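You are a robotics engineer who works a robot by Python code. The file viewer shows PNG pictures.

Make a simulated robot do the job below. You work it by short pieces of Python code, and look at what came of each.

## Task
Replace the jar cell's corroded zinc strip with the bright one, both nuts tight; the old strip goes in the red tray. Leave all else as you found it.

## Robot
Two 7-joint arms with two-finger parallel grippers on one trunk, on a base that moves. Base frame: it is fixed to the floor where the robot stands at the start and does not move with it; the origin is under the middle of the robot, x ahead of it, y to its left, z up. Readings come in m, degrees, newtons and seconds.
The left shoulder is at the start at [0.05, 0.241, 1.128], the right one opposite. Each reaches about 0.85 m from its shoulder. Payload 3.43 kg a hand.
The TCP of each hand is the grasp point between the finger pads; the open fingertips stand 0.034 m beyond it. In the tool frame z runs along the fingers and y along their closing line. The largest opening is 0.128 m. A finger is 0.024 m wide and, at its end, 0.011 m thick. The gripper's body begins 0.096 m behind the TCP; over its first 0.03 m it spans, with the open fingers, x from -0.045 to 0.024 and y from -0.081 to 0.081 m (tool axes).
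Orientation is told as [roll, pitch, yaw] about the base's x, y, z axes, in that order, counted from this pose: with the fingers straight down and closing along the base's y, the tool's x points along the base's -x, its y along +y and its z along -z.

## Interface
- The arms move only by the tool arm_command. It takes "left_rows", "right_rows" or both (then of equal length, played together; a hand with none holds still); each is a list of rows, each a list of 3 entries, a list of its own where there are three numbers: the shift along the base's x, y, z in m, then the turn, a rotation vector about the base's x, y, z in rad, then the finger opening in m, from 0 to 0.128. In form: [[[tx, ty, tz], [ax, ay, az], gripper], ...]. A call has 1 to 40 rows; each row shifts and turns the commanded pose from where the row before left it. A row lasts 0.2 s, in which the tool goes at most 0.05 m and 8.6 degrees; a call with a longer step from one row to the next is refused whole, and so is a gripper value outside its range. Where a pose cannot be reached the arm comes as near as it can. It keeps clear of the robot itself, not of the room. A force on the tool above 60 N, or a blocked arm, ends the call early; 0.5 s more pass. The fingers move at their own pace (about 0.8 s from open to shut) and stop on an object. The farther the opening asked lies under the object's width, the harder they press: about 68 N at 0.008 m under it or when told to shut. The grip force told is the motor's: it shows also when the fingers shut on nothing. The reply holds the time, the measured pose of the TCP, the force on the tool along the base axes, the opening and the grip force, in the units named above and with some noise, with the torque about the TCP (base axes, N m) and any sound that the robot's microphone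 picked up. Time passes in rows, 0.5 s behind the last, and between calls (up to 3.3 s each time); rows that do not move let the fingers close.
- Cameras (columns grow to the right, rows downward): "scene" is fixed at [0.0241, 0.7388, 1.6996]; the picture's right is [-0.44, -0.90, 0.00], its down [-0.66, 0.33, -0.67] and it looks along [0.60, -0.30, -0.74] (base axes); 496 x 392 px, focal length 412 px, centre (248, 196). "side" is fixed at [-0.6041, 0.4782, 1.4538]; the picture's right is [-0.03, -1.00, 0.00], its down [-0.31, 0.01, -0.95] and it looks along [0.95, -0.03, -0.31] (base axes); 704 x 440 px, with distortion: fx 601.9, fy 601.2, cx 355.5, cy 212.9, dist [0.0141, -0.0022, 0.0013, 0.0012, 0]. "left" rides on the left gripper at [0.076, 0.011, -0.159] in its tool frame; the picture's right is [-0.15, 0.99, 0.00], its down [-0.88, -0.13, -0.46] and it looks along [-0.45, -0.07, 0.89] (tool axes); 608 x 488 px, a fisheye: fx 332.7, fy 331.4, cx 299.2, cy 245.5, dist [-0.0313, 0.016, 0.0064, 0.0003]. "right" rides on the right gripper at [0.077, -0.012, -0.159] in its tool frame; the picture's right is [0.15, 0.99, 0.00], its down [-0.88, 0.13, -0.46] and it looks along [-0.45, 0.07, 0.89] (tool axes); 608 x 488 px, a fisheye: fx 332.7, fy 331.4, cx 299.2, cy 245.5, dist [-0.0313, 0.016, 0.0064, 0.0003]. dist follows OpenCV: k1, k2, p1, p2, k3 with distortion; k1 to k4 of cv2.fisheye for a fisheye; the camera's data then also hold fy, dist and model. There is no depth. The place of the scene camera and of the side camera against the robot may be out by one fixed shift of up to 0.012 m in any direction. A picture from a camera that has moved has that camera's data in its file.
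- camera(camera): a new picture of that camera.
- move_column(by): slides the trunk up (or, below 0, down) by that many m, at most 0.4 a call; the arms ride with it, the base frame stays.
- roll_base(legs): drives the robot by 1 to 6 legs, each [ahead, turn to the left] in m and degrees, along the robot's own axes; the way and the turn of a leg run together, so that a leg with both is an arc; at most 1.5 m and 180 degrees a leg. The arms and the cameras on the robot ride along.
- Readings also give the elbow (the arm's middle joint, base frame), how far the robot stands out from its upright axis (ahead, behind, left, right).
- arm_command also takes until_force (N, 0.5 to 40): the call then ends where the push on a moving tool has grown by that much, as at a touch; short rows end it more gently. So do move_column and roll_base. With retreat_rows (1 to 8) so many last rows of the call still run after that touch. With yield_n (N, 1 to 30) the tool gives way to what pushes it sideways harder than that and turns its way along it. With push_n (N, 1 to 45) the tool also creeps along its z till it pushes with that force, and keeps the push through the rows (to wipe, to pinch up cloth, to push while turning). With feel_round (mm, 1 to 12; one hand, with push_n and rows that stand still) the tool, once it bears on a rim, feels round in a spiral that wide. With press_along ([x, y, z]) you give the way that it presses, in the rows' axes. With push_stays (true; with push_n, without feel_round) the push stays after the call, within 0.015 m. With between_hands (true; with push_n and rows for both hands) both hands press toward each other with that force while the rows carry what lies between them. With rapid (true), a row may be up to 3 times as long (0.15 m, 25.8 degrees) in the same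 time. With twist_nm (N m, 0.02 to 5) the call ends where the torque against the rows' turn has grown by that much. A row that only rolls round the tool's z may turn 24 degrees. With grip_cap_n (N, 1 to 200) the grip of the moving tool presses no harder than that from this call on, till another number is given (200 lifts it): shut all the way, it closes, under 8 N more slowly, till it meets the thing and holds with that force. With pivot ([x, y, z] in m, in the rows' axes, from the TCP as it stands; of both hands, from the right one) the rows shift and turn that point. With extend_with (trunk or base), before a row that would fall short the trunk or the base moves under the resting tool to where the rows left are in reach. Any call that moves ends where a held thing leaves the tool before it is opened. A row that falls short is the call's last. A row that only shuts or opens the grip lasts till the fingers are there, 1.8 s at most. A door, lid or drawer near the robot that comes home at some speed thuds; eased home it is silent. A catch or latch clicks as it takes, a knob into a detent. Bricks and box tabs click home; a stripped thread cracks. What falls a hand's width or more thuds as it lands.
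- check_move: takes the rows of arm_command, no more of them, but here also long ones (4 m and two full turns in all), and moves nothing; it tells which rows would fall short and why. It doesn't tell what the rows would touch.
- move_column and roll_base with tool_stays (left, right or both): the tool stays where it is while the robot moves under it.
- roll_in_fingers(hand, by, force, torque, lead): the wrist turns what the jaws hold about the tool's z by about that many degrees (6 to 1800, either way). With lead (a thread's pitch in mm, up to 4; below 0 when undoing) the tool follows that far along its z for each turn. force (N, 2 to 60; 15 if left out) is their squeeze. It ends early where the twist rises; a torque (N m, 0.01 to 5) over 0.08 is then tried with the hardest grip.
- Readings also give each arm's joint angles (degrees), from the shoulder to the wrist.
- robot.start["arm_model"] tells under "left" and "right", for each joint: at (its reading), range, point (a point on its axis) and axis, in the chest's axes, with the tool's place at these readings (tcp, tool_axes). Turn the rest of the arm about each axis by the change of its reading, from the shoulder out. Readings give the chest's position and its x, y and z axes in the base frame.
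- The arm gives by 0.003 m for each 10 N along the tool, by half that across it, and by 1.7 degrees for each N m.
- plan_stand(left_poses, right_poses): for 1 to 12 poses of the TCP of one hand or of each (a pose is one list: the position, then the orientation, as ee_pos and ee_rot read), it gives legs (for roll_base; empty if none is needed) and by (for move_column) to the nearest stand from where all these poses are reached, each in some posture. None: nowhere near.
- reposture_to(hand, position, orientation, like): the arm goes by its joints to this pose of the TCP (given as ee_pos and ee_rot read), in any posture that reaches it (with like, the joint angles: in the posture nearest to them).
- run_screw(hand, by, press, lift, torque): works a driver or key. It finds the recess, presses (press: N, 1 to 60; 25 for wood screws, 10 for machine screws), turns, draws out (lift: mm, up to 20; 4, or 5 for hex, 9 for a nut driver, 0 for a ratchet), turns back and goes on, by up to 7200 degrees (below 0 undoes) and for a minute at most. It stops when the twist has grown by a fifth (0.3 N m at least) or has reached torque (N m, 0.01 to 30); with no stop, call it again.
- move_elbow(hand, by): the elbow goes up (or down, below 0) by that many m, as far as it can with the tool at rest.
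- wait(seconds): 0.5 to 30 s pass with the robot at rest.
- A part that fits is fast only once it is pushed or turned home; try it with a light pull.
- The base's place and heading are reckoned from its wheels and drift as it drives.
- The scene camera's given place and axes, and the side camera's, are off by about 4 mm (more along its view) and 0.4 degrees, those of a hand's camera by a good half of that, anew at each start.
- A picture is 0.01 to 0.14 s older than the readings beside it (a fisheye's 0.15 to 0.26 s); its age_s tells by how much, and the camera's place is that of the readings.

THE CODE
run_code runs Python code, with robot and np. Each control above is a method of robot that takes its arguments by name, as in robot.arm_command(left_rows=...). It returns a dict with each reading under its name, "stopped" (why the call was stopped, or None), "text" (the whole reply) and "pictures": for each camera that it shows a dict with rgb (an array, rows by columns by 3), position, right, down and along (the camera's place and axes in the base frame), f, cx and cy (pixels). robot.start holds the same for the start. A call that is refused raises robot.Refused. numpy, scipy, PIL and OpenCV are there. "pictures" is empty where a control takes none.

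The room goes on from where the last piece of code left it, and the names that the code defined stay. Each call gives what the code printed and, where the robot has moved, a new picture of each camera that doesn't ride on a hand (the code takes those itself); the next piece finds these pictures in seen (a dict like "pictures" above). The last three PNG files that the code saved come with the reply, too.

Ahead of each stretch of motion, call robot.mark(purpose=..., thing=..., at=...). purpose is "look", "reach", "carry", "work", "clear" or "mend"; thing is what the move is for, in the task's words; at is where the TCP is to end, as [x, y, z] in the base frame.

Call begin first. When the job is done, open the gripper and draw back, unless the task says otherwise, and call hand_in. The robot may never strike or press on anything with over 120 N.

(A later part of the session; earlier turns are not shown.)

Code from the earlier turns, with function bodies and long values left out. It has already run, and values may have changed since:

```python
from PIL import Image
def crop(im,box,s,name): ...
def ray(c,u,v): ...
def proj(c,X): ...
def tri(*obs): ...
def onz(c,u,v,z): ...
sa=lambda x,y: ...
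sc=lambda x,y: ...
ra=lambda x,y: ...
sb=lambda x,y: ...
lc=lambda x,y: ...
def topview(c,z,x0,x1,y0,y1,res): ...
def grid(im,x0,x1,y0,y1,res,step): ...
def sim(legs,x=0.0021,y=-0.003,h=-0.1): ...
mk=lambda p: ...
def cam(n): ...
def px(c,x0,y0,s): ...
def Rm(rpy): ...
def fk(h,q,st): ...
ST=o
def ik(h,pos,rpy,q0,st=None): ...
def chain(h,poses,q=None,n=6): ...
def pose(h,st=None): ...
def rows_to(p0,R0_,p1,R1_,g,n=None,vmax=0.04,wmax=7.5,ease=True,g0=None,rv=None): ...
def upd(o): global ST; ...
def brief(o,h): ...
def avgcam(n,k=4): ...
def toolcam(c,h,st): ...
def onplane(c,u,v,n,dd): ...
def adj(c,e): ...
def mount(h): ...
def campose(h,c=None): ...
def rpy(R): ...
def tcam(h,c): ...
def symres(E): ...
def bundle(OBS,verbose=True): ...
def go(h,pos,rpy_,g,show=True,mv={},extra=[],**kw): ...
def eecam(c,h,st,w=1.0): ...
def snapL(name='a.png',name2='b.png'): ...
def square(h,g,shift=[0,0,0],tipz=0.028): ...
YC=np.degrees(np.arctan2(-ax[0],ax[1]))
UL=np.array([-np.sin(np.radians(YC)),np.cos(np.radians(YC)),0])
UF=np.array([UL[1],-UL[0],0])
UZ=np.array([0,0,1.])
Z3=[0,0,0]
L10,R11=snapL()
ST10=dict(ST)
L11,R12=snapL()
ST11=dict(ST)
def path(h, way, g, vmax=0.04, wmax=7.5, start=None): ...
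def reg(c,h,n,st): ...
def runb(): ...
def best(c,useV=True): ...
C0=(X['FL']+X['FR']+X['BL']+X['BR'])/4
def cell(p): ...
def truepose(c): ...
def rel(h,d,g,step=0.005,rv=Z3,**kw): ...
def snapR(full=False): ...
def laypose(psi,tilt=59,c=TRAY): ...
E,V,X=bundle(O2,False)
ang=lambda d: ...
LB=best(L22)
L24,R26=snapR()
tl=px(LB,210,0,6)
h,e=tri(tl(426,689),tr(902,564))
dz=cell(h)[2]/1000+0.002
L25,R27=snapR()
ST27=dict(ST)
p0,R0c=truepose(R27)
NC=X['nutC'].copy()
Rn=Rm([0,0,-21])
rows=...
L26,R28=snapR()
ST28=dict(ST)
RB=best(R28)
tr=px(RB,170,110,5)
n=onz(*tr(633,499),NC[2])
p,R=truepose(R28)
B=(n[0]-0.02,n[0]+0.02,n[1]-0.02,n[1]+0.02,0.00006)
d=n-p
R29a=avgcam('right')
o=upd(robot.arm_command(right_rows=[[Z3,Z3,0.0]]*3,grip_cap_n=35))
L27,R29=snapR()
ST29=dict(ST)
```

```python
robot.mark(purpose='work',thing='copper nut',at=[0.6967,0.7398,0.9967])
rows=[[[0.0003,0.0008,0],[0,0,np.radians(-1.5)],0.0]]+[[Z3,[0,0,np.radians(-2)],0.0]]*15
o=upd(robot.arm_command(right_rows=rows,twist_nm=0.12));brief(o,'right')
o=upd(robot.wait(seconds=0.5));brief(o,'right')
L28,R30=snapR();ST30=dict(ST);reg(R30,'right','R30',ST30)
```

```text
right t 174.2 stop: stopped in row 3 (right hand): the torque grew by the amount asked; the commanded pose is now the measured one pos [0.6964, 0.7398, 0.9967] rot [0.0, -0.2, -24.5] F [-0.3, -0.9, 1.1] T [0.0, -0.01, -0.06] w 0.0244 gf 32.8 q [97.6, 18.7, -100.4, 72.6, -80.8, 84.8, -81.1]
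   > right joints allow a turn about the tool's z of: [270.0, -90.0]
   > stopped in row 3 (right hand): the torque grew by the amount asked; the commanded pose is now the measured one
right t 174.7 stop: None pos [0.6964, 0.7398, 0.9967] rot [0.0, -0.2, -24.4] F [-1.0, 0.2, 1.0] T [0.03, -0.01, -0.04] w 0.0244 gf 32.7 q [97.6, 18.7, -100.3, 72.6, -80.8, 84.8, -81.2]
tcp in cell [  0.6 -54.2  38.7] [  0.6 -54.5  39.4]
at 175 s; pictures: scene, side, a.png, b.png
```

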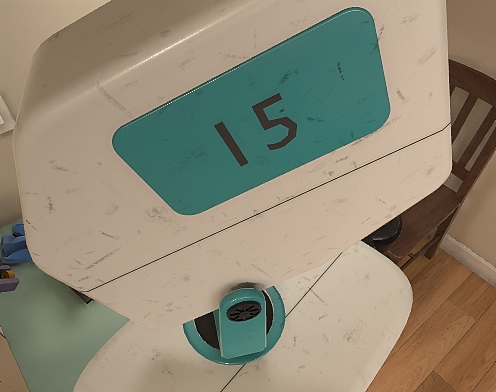

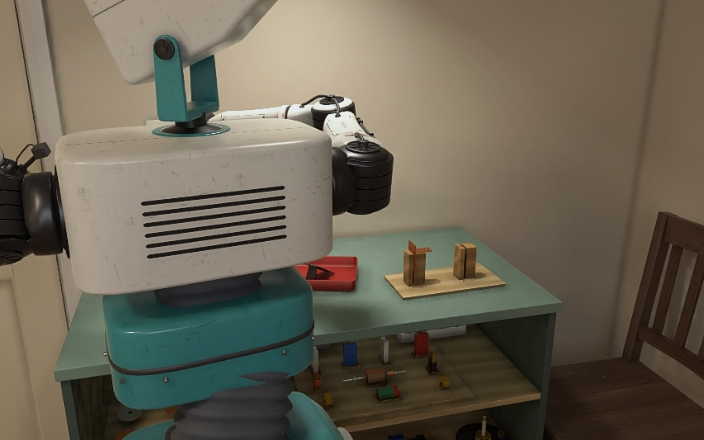

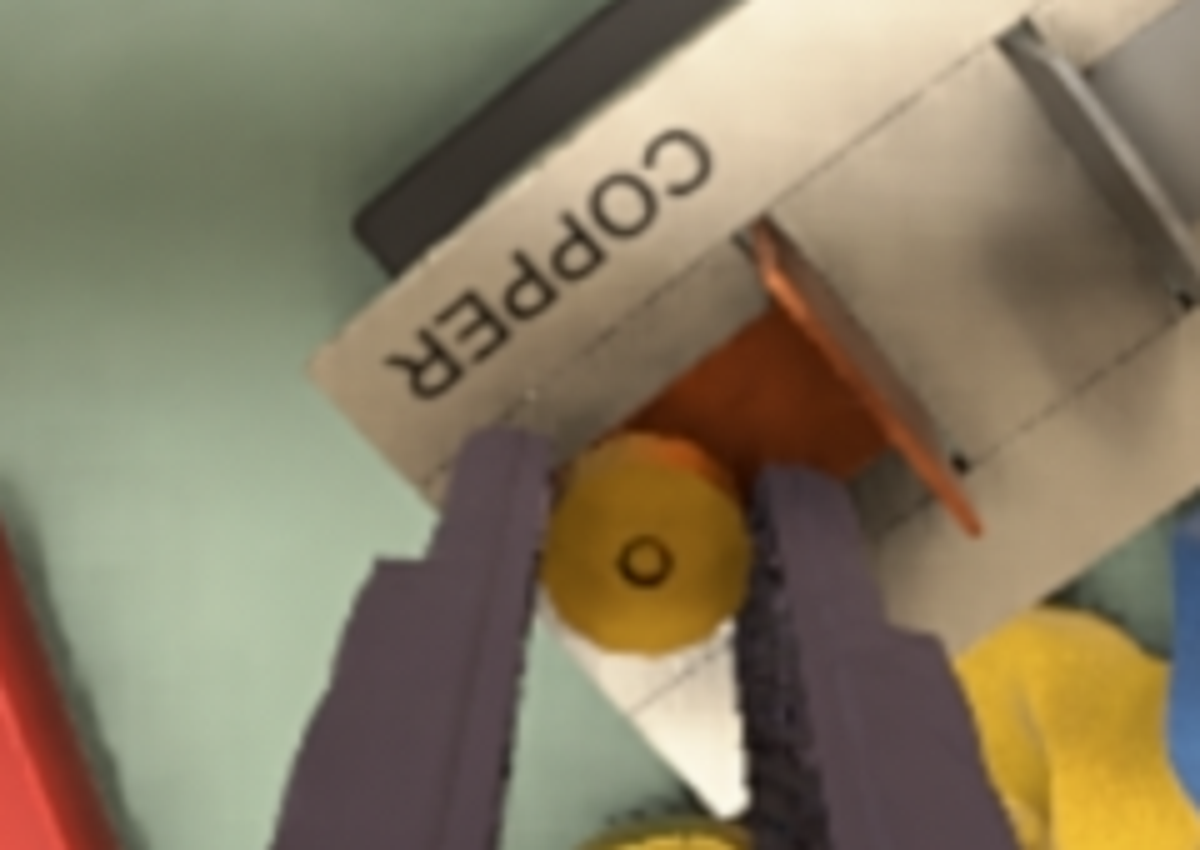

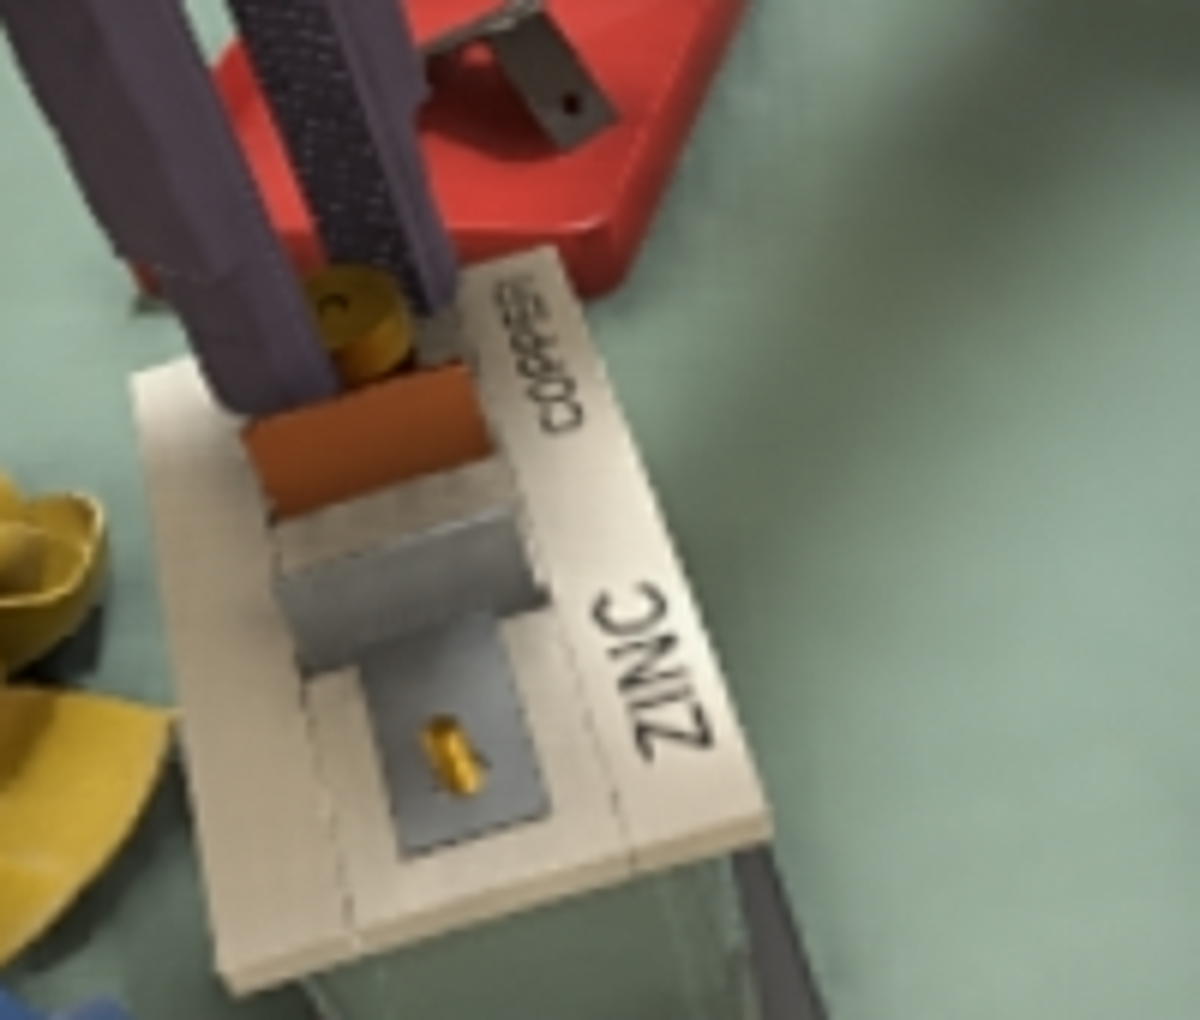

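```python
o=upd(robot.arm_command(right_rows=[[Z3,[0,0,np.radians(-1.0)],0.0]]*5,twist_nm=0.35));brief(o,'right')
o=upd(robot.wait(seconds=0.5));brief(o,'right')
L29,R31=snapR();ST31=dict(ST);reg(R31,'right','R31',ST31)
ims=[np.array(Image.fromarray(c['rgb']).crop((270,190,330,250)).resize((420,420),Image.BICUBIC)) for c in (R29a,R29,R30,R31)]
Image.fromarray(np.vstack([np.hstack(ims[:2]),np.hstack(ims[2:])])).save('c.png')
```

```text
right t 176.4 stop: None pos [0.6962, 0.7398, 0.9967] rot [-0.1, -0.2, -28.7] F [-0.5, -0.6, -0.1] T [-0.04, -0.02, 0.19] w 0.0244 gf 32.2 q [97.7, 18.7, -100.4, 72.8, -80.7, 84.6, -76.7]
   > right joints allow a turn about the tool's z of: [250.0, -90.0]
right t 176.9 stop: None pos [0.6962, 0.7398, 0.9967] rot [0.0, 0.0, -28.8] F [-0.6, 0.6, 0.3] T [-0.07, 0.08, 0.05] w 0.0244 gf 32.2 q [97.7, 18.7, -100.5, 72.8, -80.7, 84.6, -76.6]
tcp in cell [  0.  -53.9  39. ] [  0.4 -54.4  39.4]
at 177 s; pictures: scene, side, a.png, b.png, c.png
```

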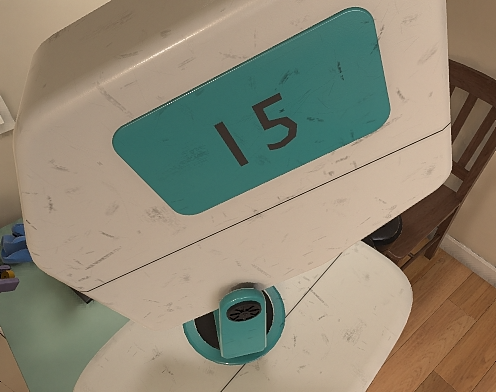

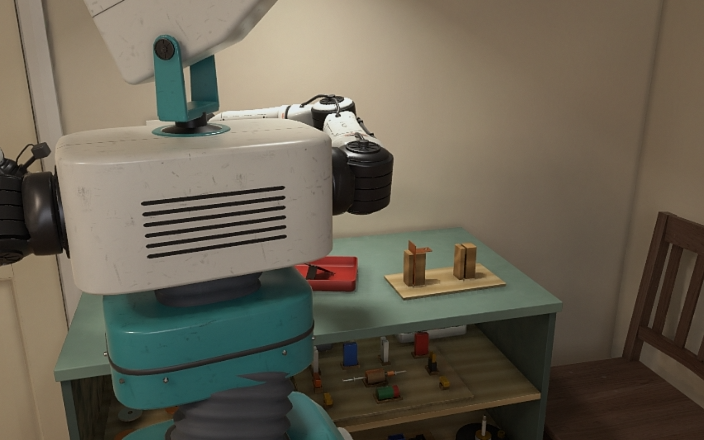

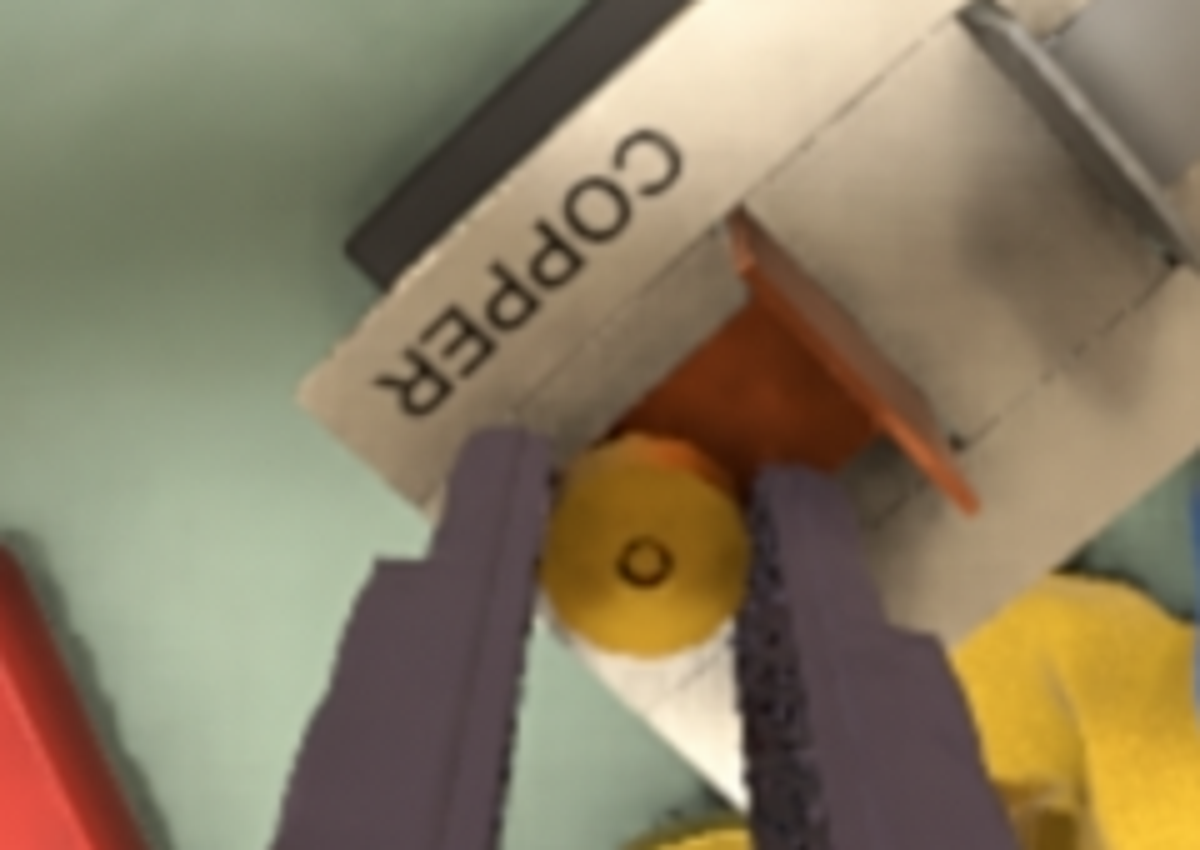

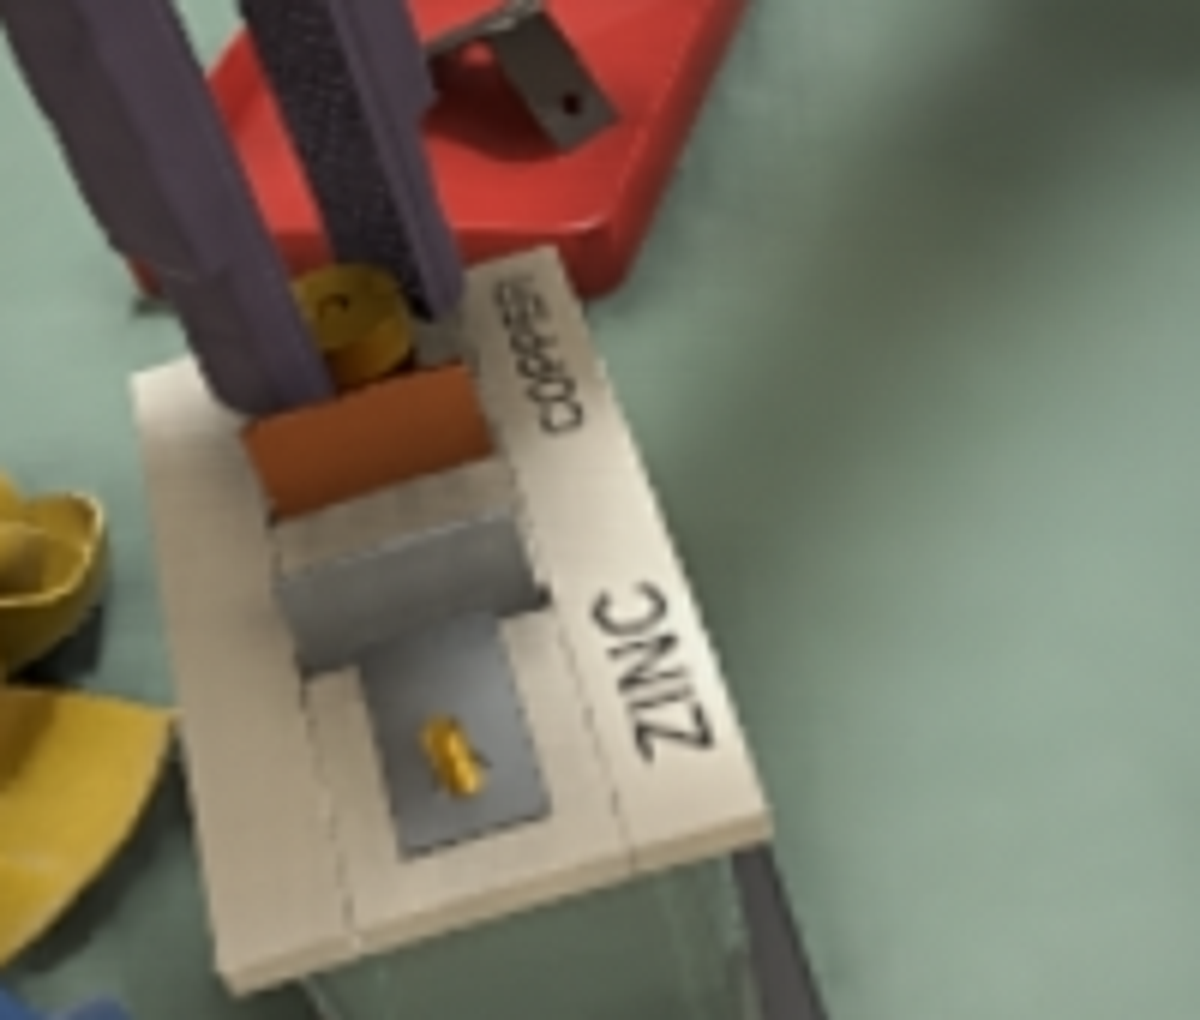

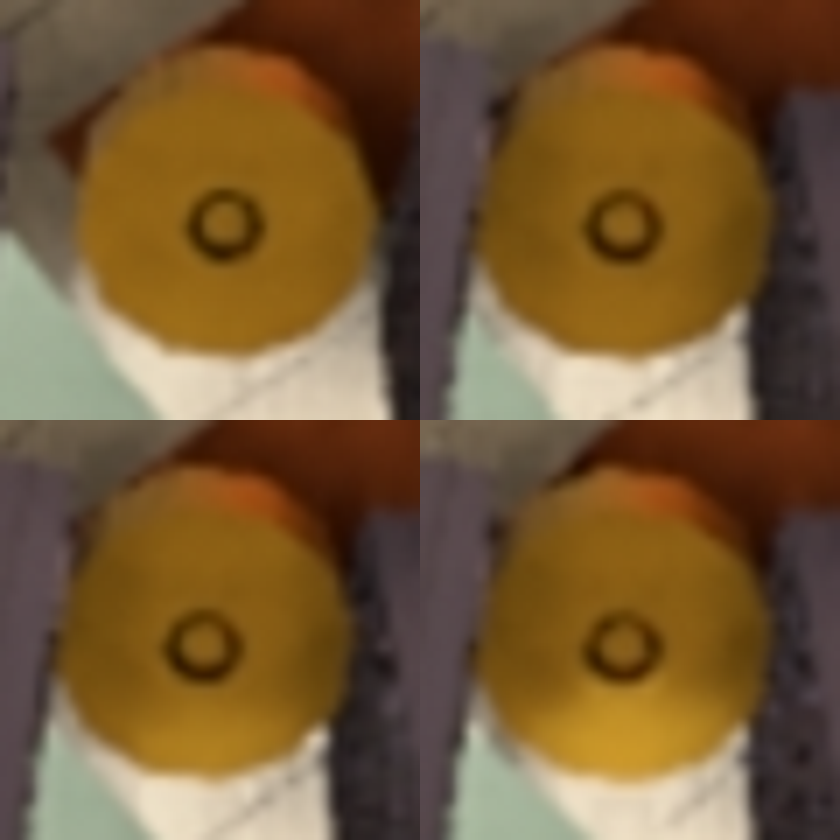

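```python
o=upd(robot.roll_in_fingers(hand='right',by=60,force=35,lead=0.8,torque=0.3));brief(o,'right')
L30,R32=snapR();ST32=dict(ST);reg(R32,'right','R32',ST32)
```

```text
right t 183.9 stop: the twist at the wrist rose to the torque asked for pos [0.696, 0.7399, 0.9966] rot [-0.2, 0.1, -50.1] F [1.3, 0.1, -0.2] T [0.03, 0.01, -0.04] w 0.0385 gf 0.0 q [97.8, 18.7, -100.7, 72.7, -80.4, 84.5, -55.4]
   > fingers rolled: 11.0
   > strokes: 2
   > stopped: the twist at the wrist rose to the torque asked for
tcp in cell [  0.8 -54.1  39.3] [  0.3 -54.3  39.3]
at 184 s; pictures: scene, side, a.png, b.png
```

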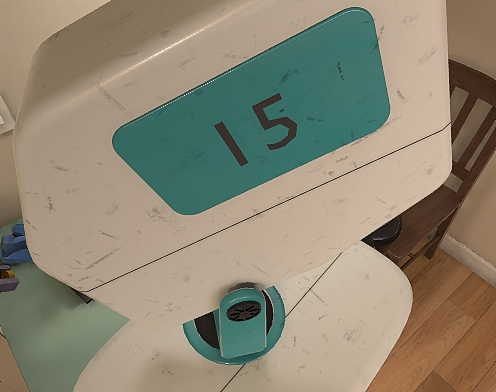

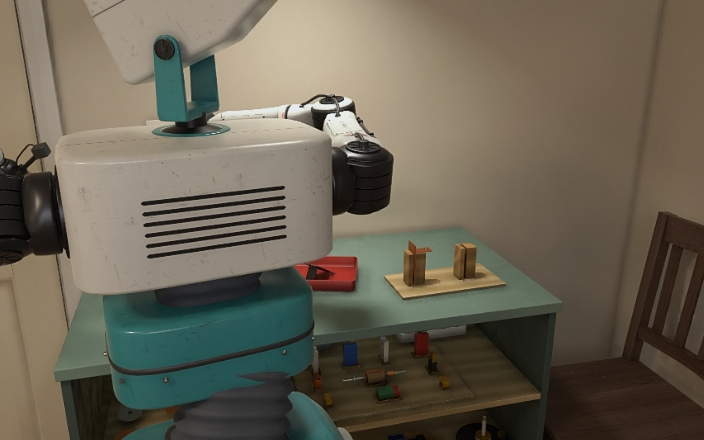

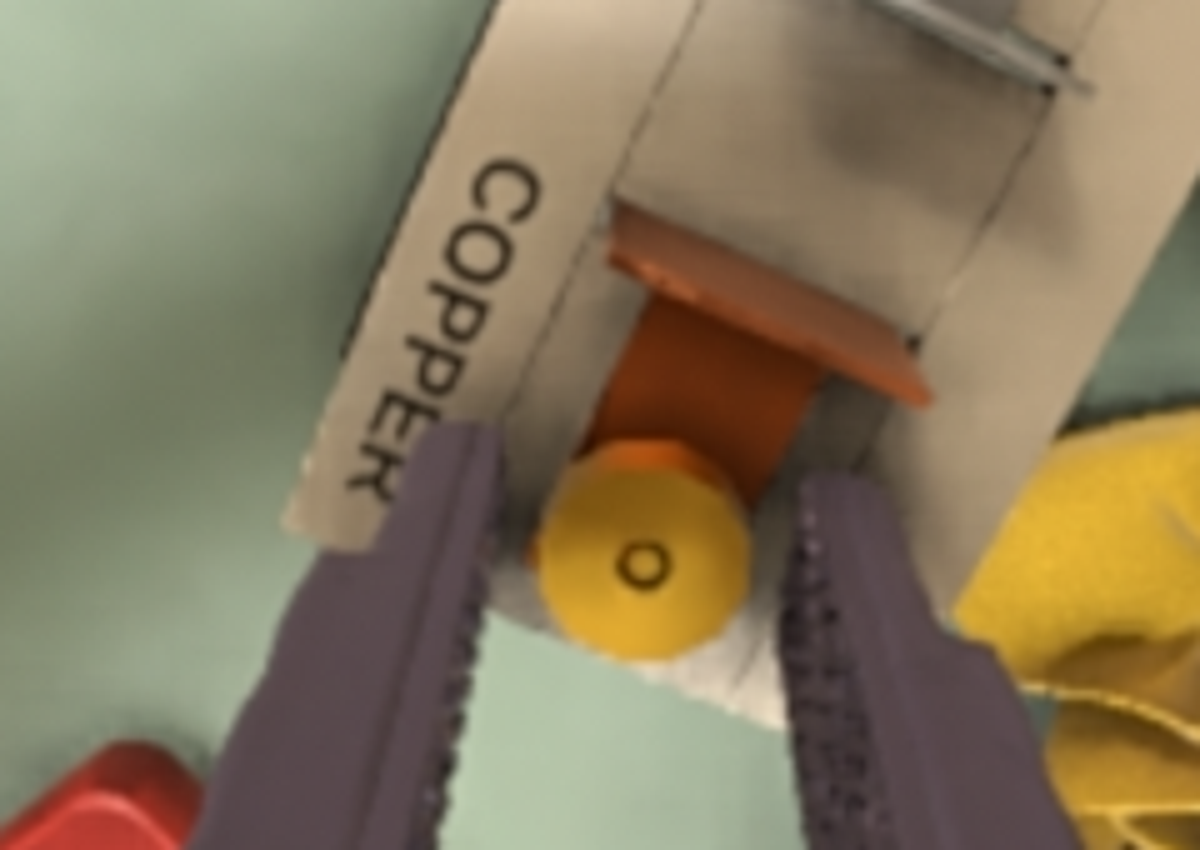

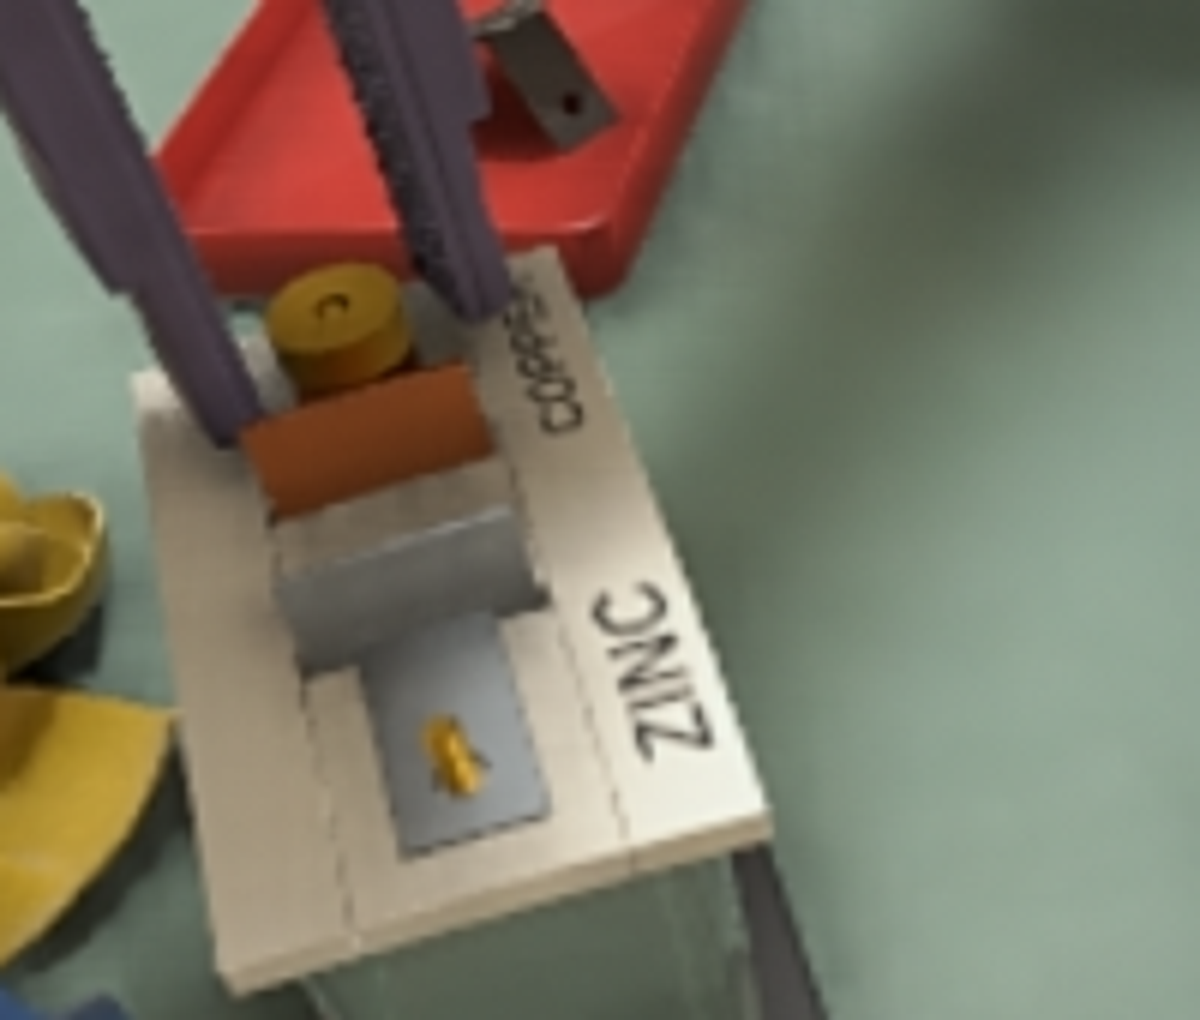

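```python
print(ST['left_grip_force'],ST['left_grip_width'])
p0,R0c=pose('right');pe=np.array([0.70,0.56,1.12])
robot.mark(purpose='clear',thing='copper nut',at=pe.tolist())
rows=[[(0.008*UZ).tolist(),Z3,0.0385],[(0.016*UZ).tolist(),Z3,0.0385]]+path('right',[(p0+0.05*UZ-0.01*UL,Rm([0,0,-45])),(pe,Rm([0,0,YC]))],0.0385,start=(p0+0.024*UZ,R0c))
o=upd(robot.arm_command(right_rows=rows));brief(o,'right');assert o['stopped'] is None
L31=avgcam('left');R33=avgcam('right')
ph=np.array(ST11['left_ee_pos']);Rh=Rm([0,0,119.7])
robot.mark(purpose='carry',thing='zinc nut',at=[0.6516,0.8398,0.9985])
rows=path('left',[(ph+0.02*UL+0.016*UZ,Rh),(ph,Rh)],0.0,vmax=0.03,wmax=6.5)
c=robot.check_move(left_rows=rows);print(c['text']);assert 'every row' in c['text']
o=upd(robot.arm_command(left_rows=rows));brief(o,'left');print(campose('left')[0],campose('left',L11)[0])
L32,R34=snapL();ST34=dict(ST);reg(L32,'left','L32',ST34);reg(R34,'right','R34',ST34)
crop(L31['rgb'],(210,0,410,170),6,'c.png')
```

```text
20.2 0.0239
right t 186.9 stop: None pos [0.6991, 0.5615, 1.1201] rot [0.2, 0.1, 23.9] F [0.5, 0.3, 0.1] T [0.01, -0.02, 0.01] w 0.0385 gf 0.0 q [108.3, 48.0, -91.2, 92.1, -77.0, 101.7, -136.9]
   > right joints allow a turn about the tool's z of: [310.0, -30.0]
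every row is in reach
left t 189.1 stop: None pos [0.652, 0.8397, 1.0211] rot [0.0, 0.0, 119.8] F [0.4, -0.2, 0.0] T [0.02, 0.01, -0.01] w 0.0239 gf 19.9 q [80.4, 3.0, -65.2, 63.0, 69.8, -106.6, 153.2]
   > left joints allow a turn about the tool's z of: [320.0, -20.0]
[0.6523171  0.83922767 1.02178269] [0.65177162 0.84022833 1.0225758 ]
at 189 s; pictures: scene, side, a.png, b.png, c.png
```

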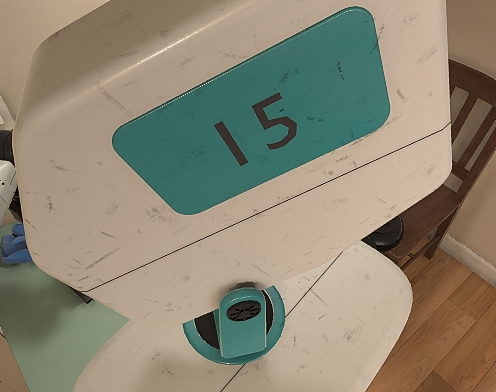

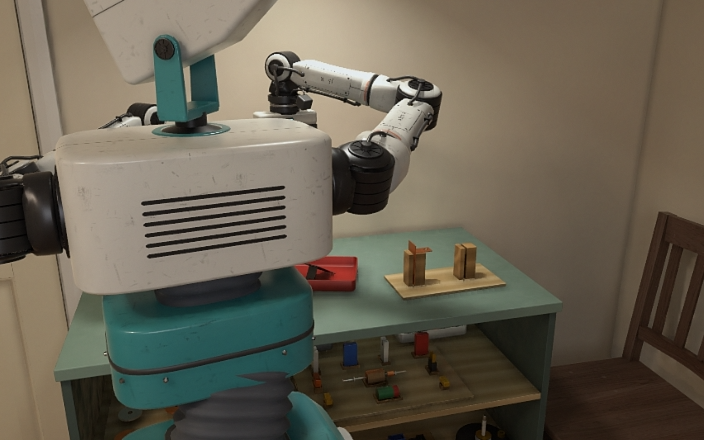

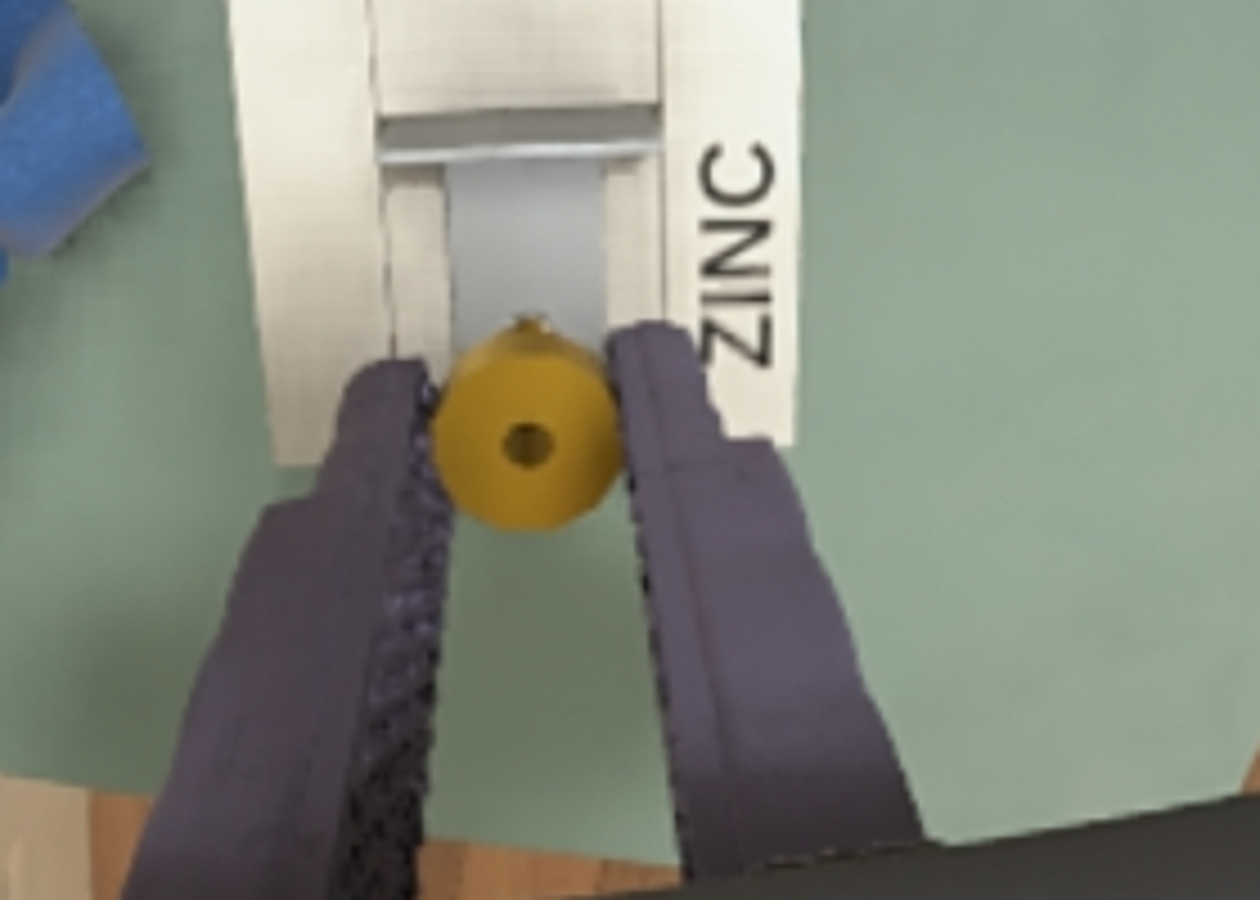

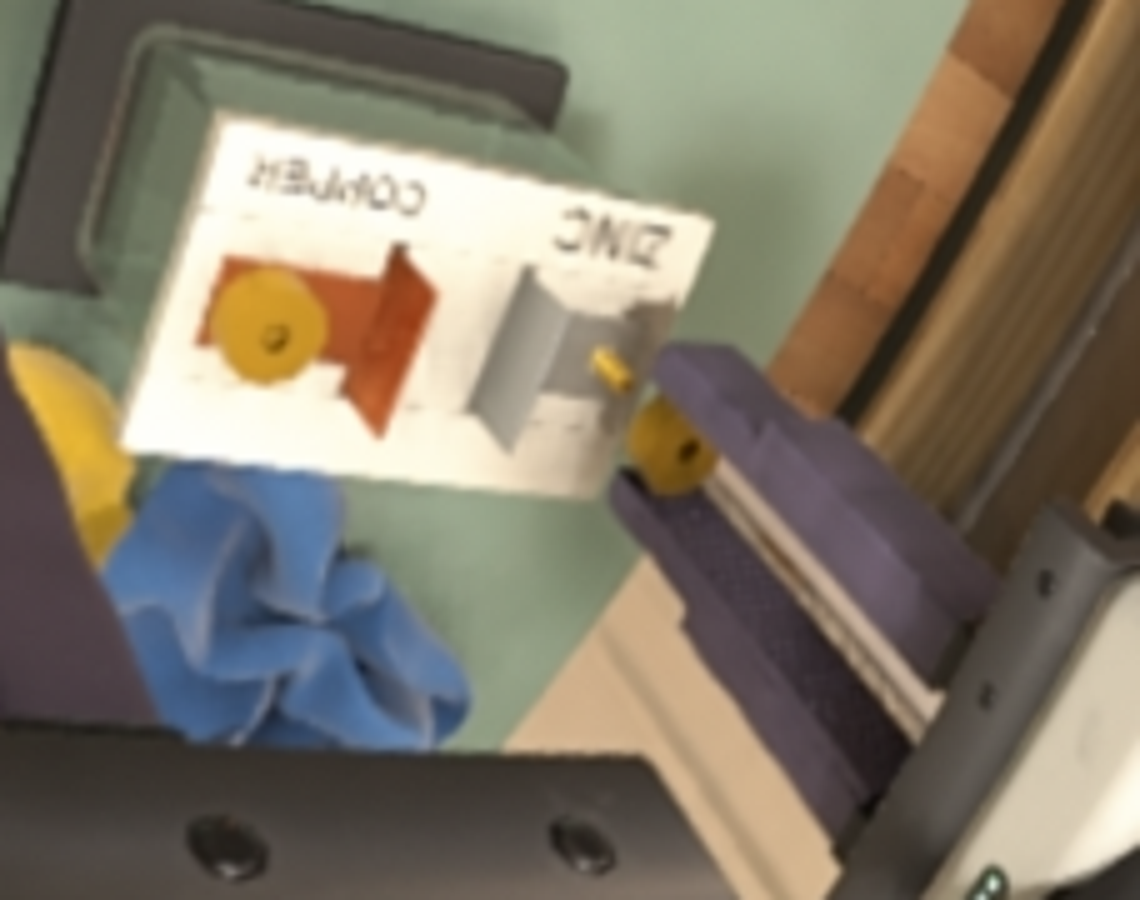

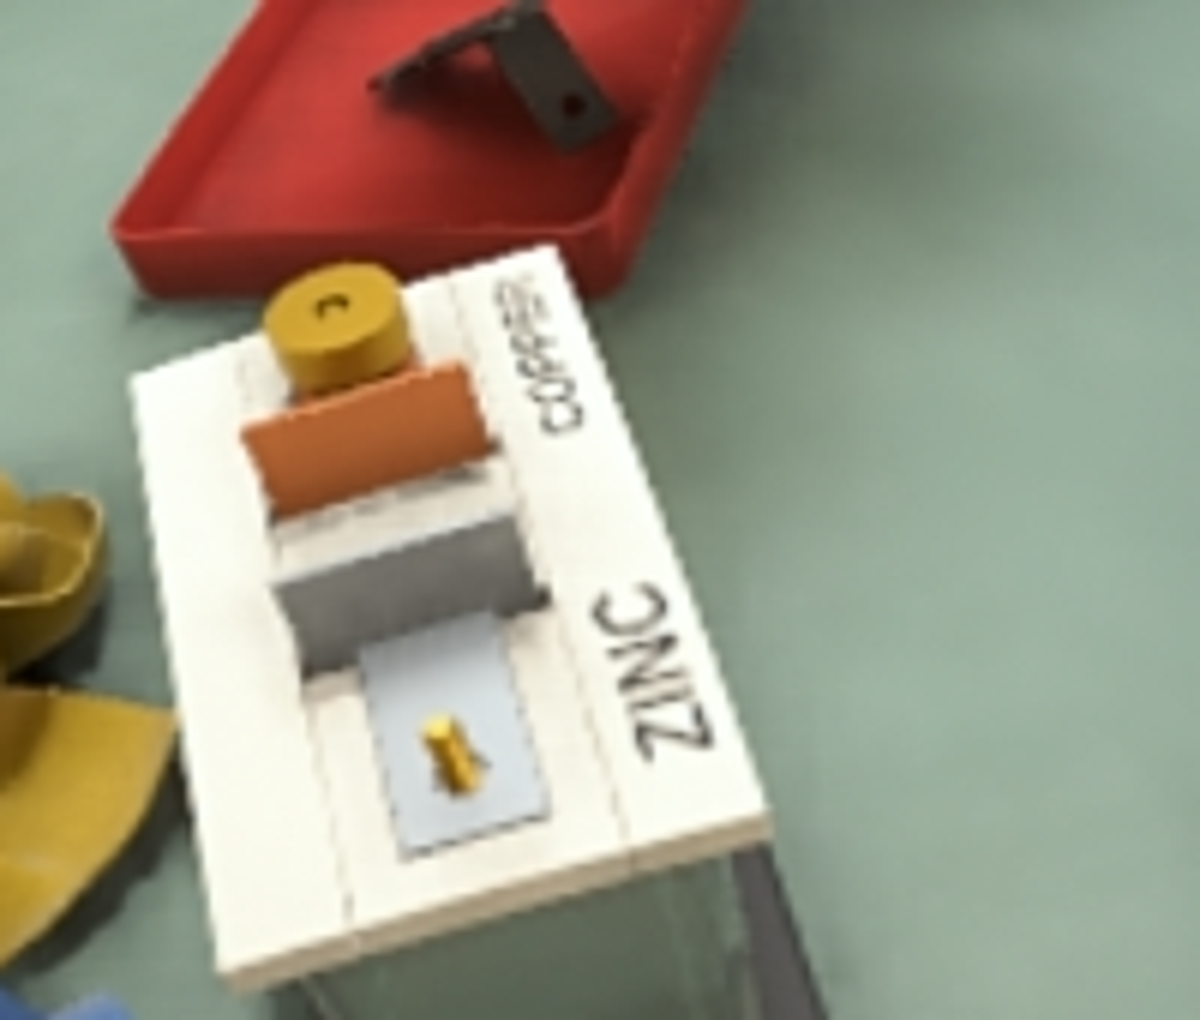

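```python
reg(L10,'left','L10',ST10);reg(L11,'left','L11',ST11)
for c,cs in [(L10,[(259,505),(819,492)]),(L11,[(279,471),(801,449)]),(L32,[(275,465),(796,444)])]:
    B=best(c);t=px(B,180,120,4.5);p,R=truepose(c)
    nut=onz(*t(528,446),p[2]-0.022)
    a,b=[onz(*t(*uv),C0[2]) for uv in cs]
    print(c['name'],'tcp',cell(p),'nut',cell(nut),'BL',cell(a),'FL',cell(b),'nut rel FL',cell(nut)-cell(b)+[-43,75,0],rpy(R).round(2))
B=best(R34);t=px(B,380,190,5);p,R=truepose(L32)
print('right cam: post',cell(onz(*t(625,383),C0[2]+0.0152)),'nut',cell(onz(*t(688,451),p[2]-0.022)))
```

```text
L10 tcp [ 0.  55.6 47. ] nut [ 0.4 55.3 25. ] BL [42.9 73.4 -0. ] FL [-43.6  75.   -0. ] nut rel FL [ 1.  55.3 25. ] [-1.0000e-02  4.0000e-02  1.1967e+02]
L11 tcp [-0.2 55.1 64.4] nut [ 0.3 54.9 42.4] BL [42.5 74.7 -0. ] FL [-43.8  74.5  -0. ] nut rel FL [ 1.1 55.4 42.4] [-9.0000e-02  2.0000e-02  1.1967e+02]
L32 tcp [ 0.2 54.5 64.1] nut [ 0.5 54.2 42.1] BL [43.2 73.  -0. ] FL [-42.8  72.8  -0. ] nut rel FL [ 0.3 56.4 42.1] [-0.0000e+00  1.0000e-02  1.1986e+02]
right cam: post [ 0.2 53.1 15.2] nut [ 2.9 58.6 42.1]
at 189 s; pictures: none, as the robot has not moved
```

```python
rows=[[(-0.0005*UL+0.0003*UF-0.003*UZ).tolist(),Z3,0.0]]+[[(-0.002*UZ).tolist(),Z3,0.0]]*12
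o=upd(robot.arm_command(left_rows=rows,until_force=3));brief(o,'left');print(campose('left')[0])
L33,R35=snapL();ST35=dict(ST)
```

```text
left t 192.2 stop: stopped in row 13 (left hand): the force on the tool changed by as much as was asked; the commanded pose now lies on the row's line, as far along as the tool got pos [0.6526, 0.8406, 0.9978] rot [-0.1, 0.1, 119.8] F [0.7, -0.6, 1.3] T [0.05, 0.04, 0.0] w 0.0239 gf 19.7 q [78.0, 3.6, -65.9, 63.9, 68.3, -104.8, 153.1]
   > left joints allow a turn about the tool's z of: [320.0, -20.0]
   > stopped in row 13 (left hand): the force on the tool changed by as much as was asked; the commanded pose now lies on the row's line, as far along as the tool got
[0.65233135 0.8396167  0.99935235]
at 192 s; pictures: scene, side, a.png, b.png
```

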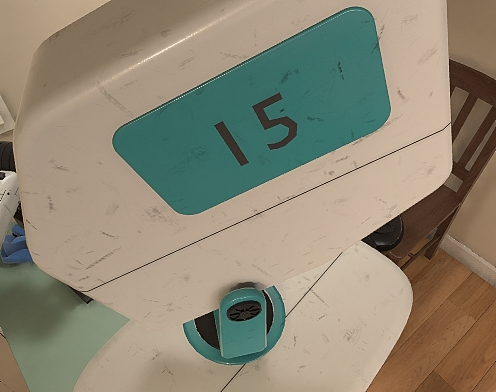

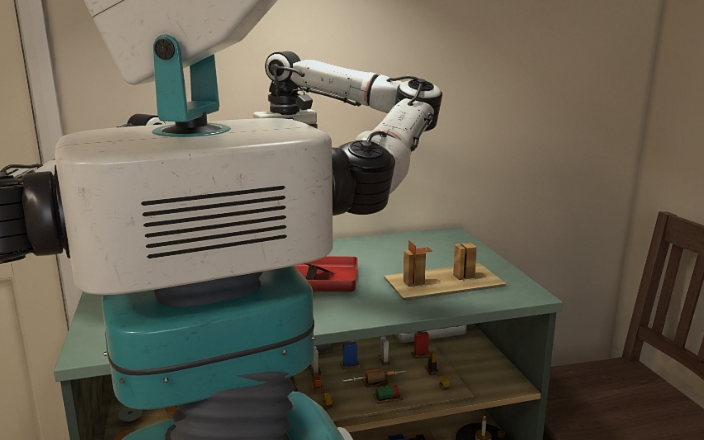

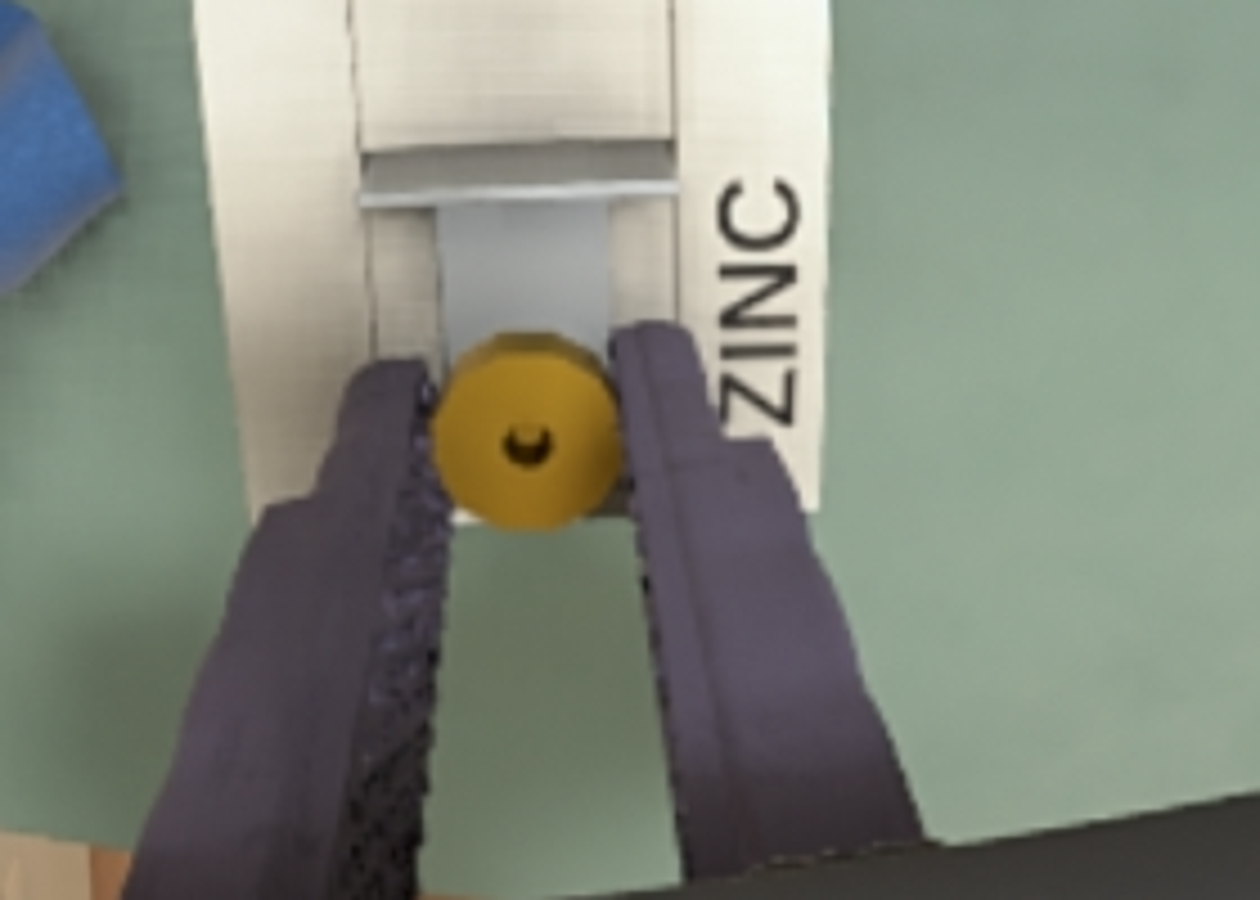

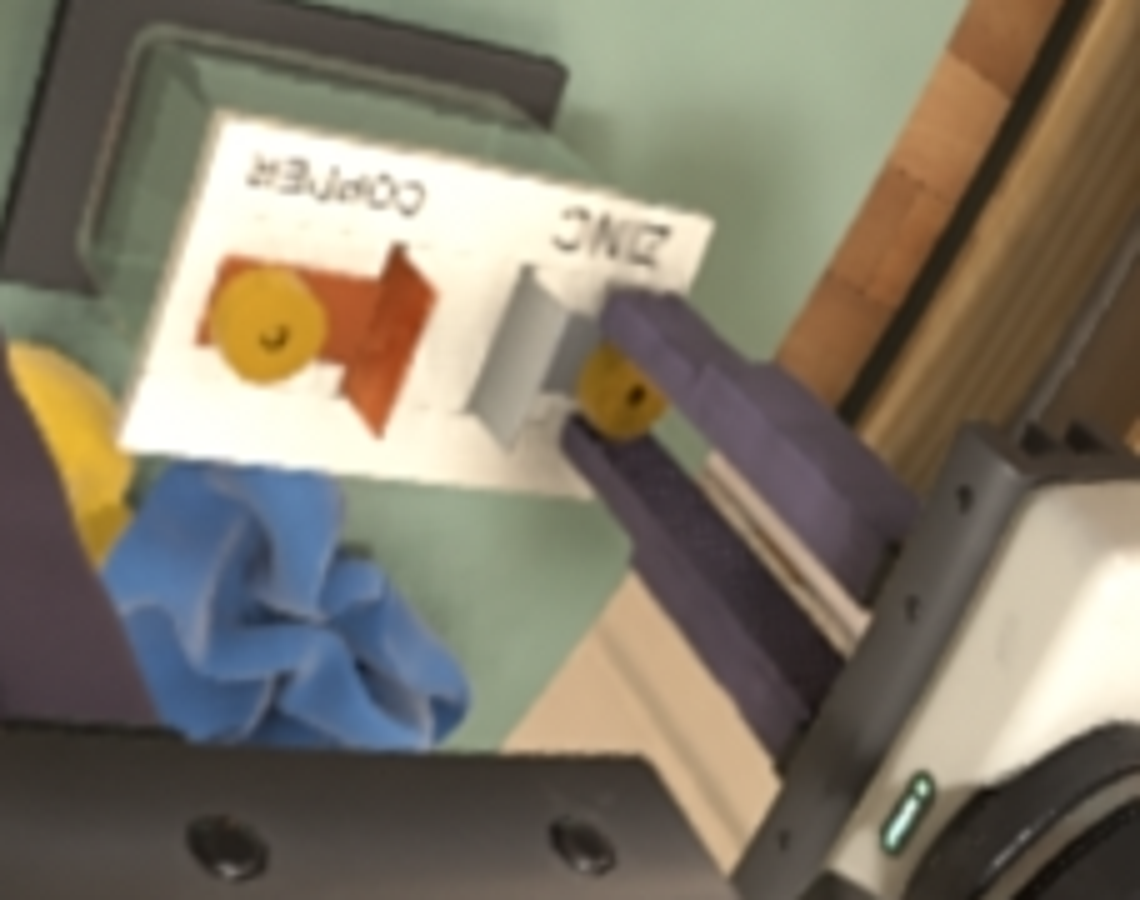

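```python
robot.mark(purpose='work',thing='zinc nut',at=[0.6526,0.8392,0.9965])
rows=[[[0,0,-0.00003],[0,0,np.radians(-8.2)],0.0]]*22
o=upd(robot.arm_command(left_rows=rows,pivot=[0.0003,-0.0013,-0.027],twist_nm=0.15));brief(o,'left');print(campose('left')[0])
L34,R36=snapL();ST36=dict(ST)
```

```text
left t 196.9 stop: None pos [0.6532, 0.838, 0.9984] rot [-0.1, 0.1, -60.8] F [0.4, 1.9, -2.4] T [0.02, -0.03, 0.07] w 0.0239 gf 20.7 q [84.3, 4.9, -77.1, 63.0, 79.2, -98.4, -25.8]
   > left joints allow a turn about the tool's z of: [140.0, -200.0]
[0.65247775 0.83788553 0.99860283]
at 197 s; pictures: scene, side, a.png, b.png
```

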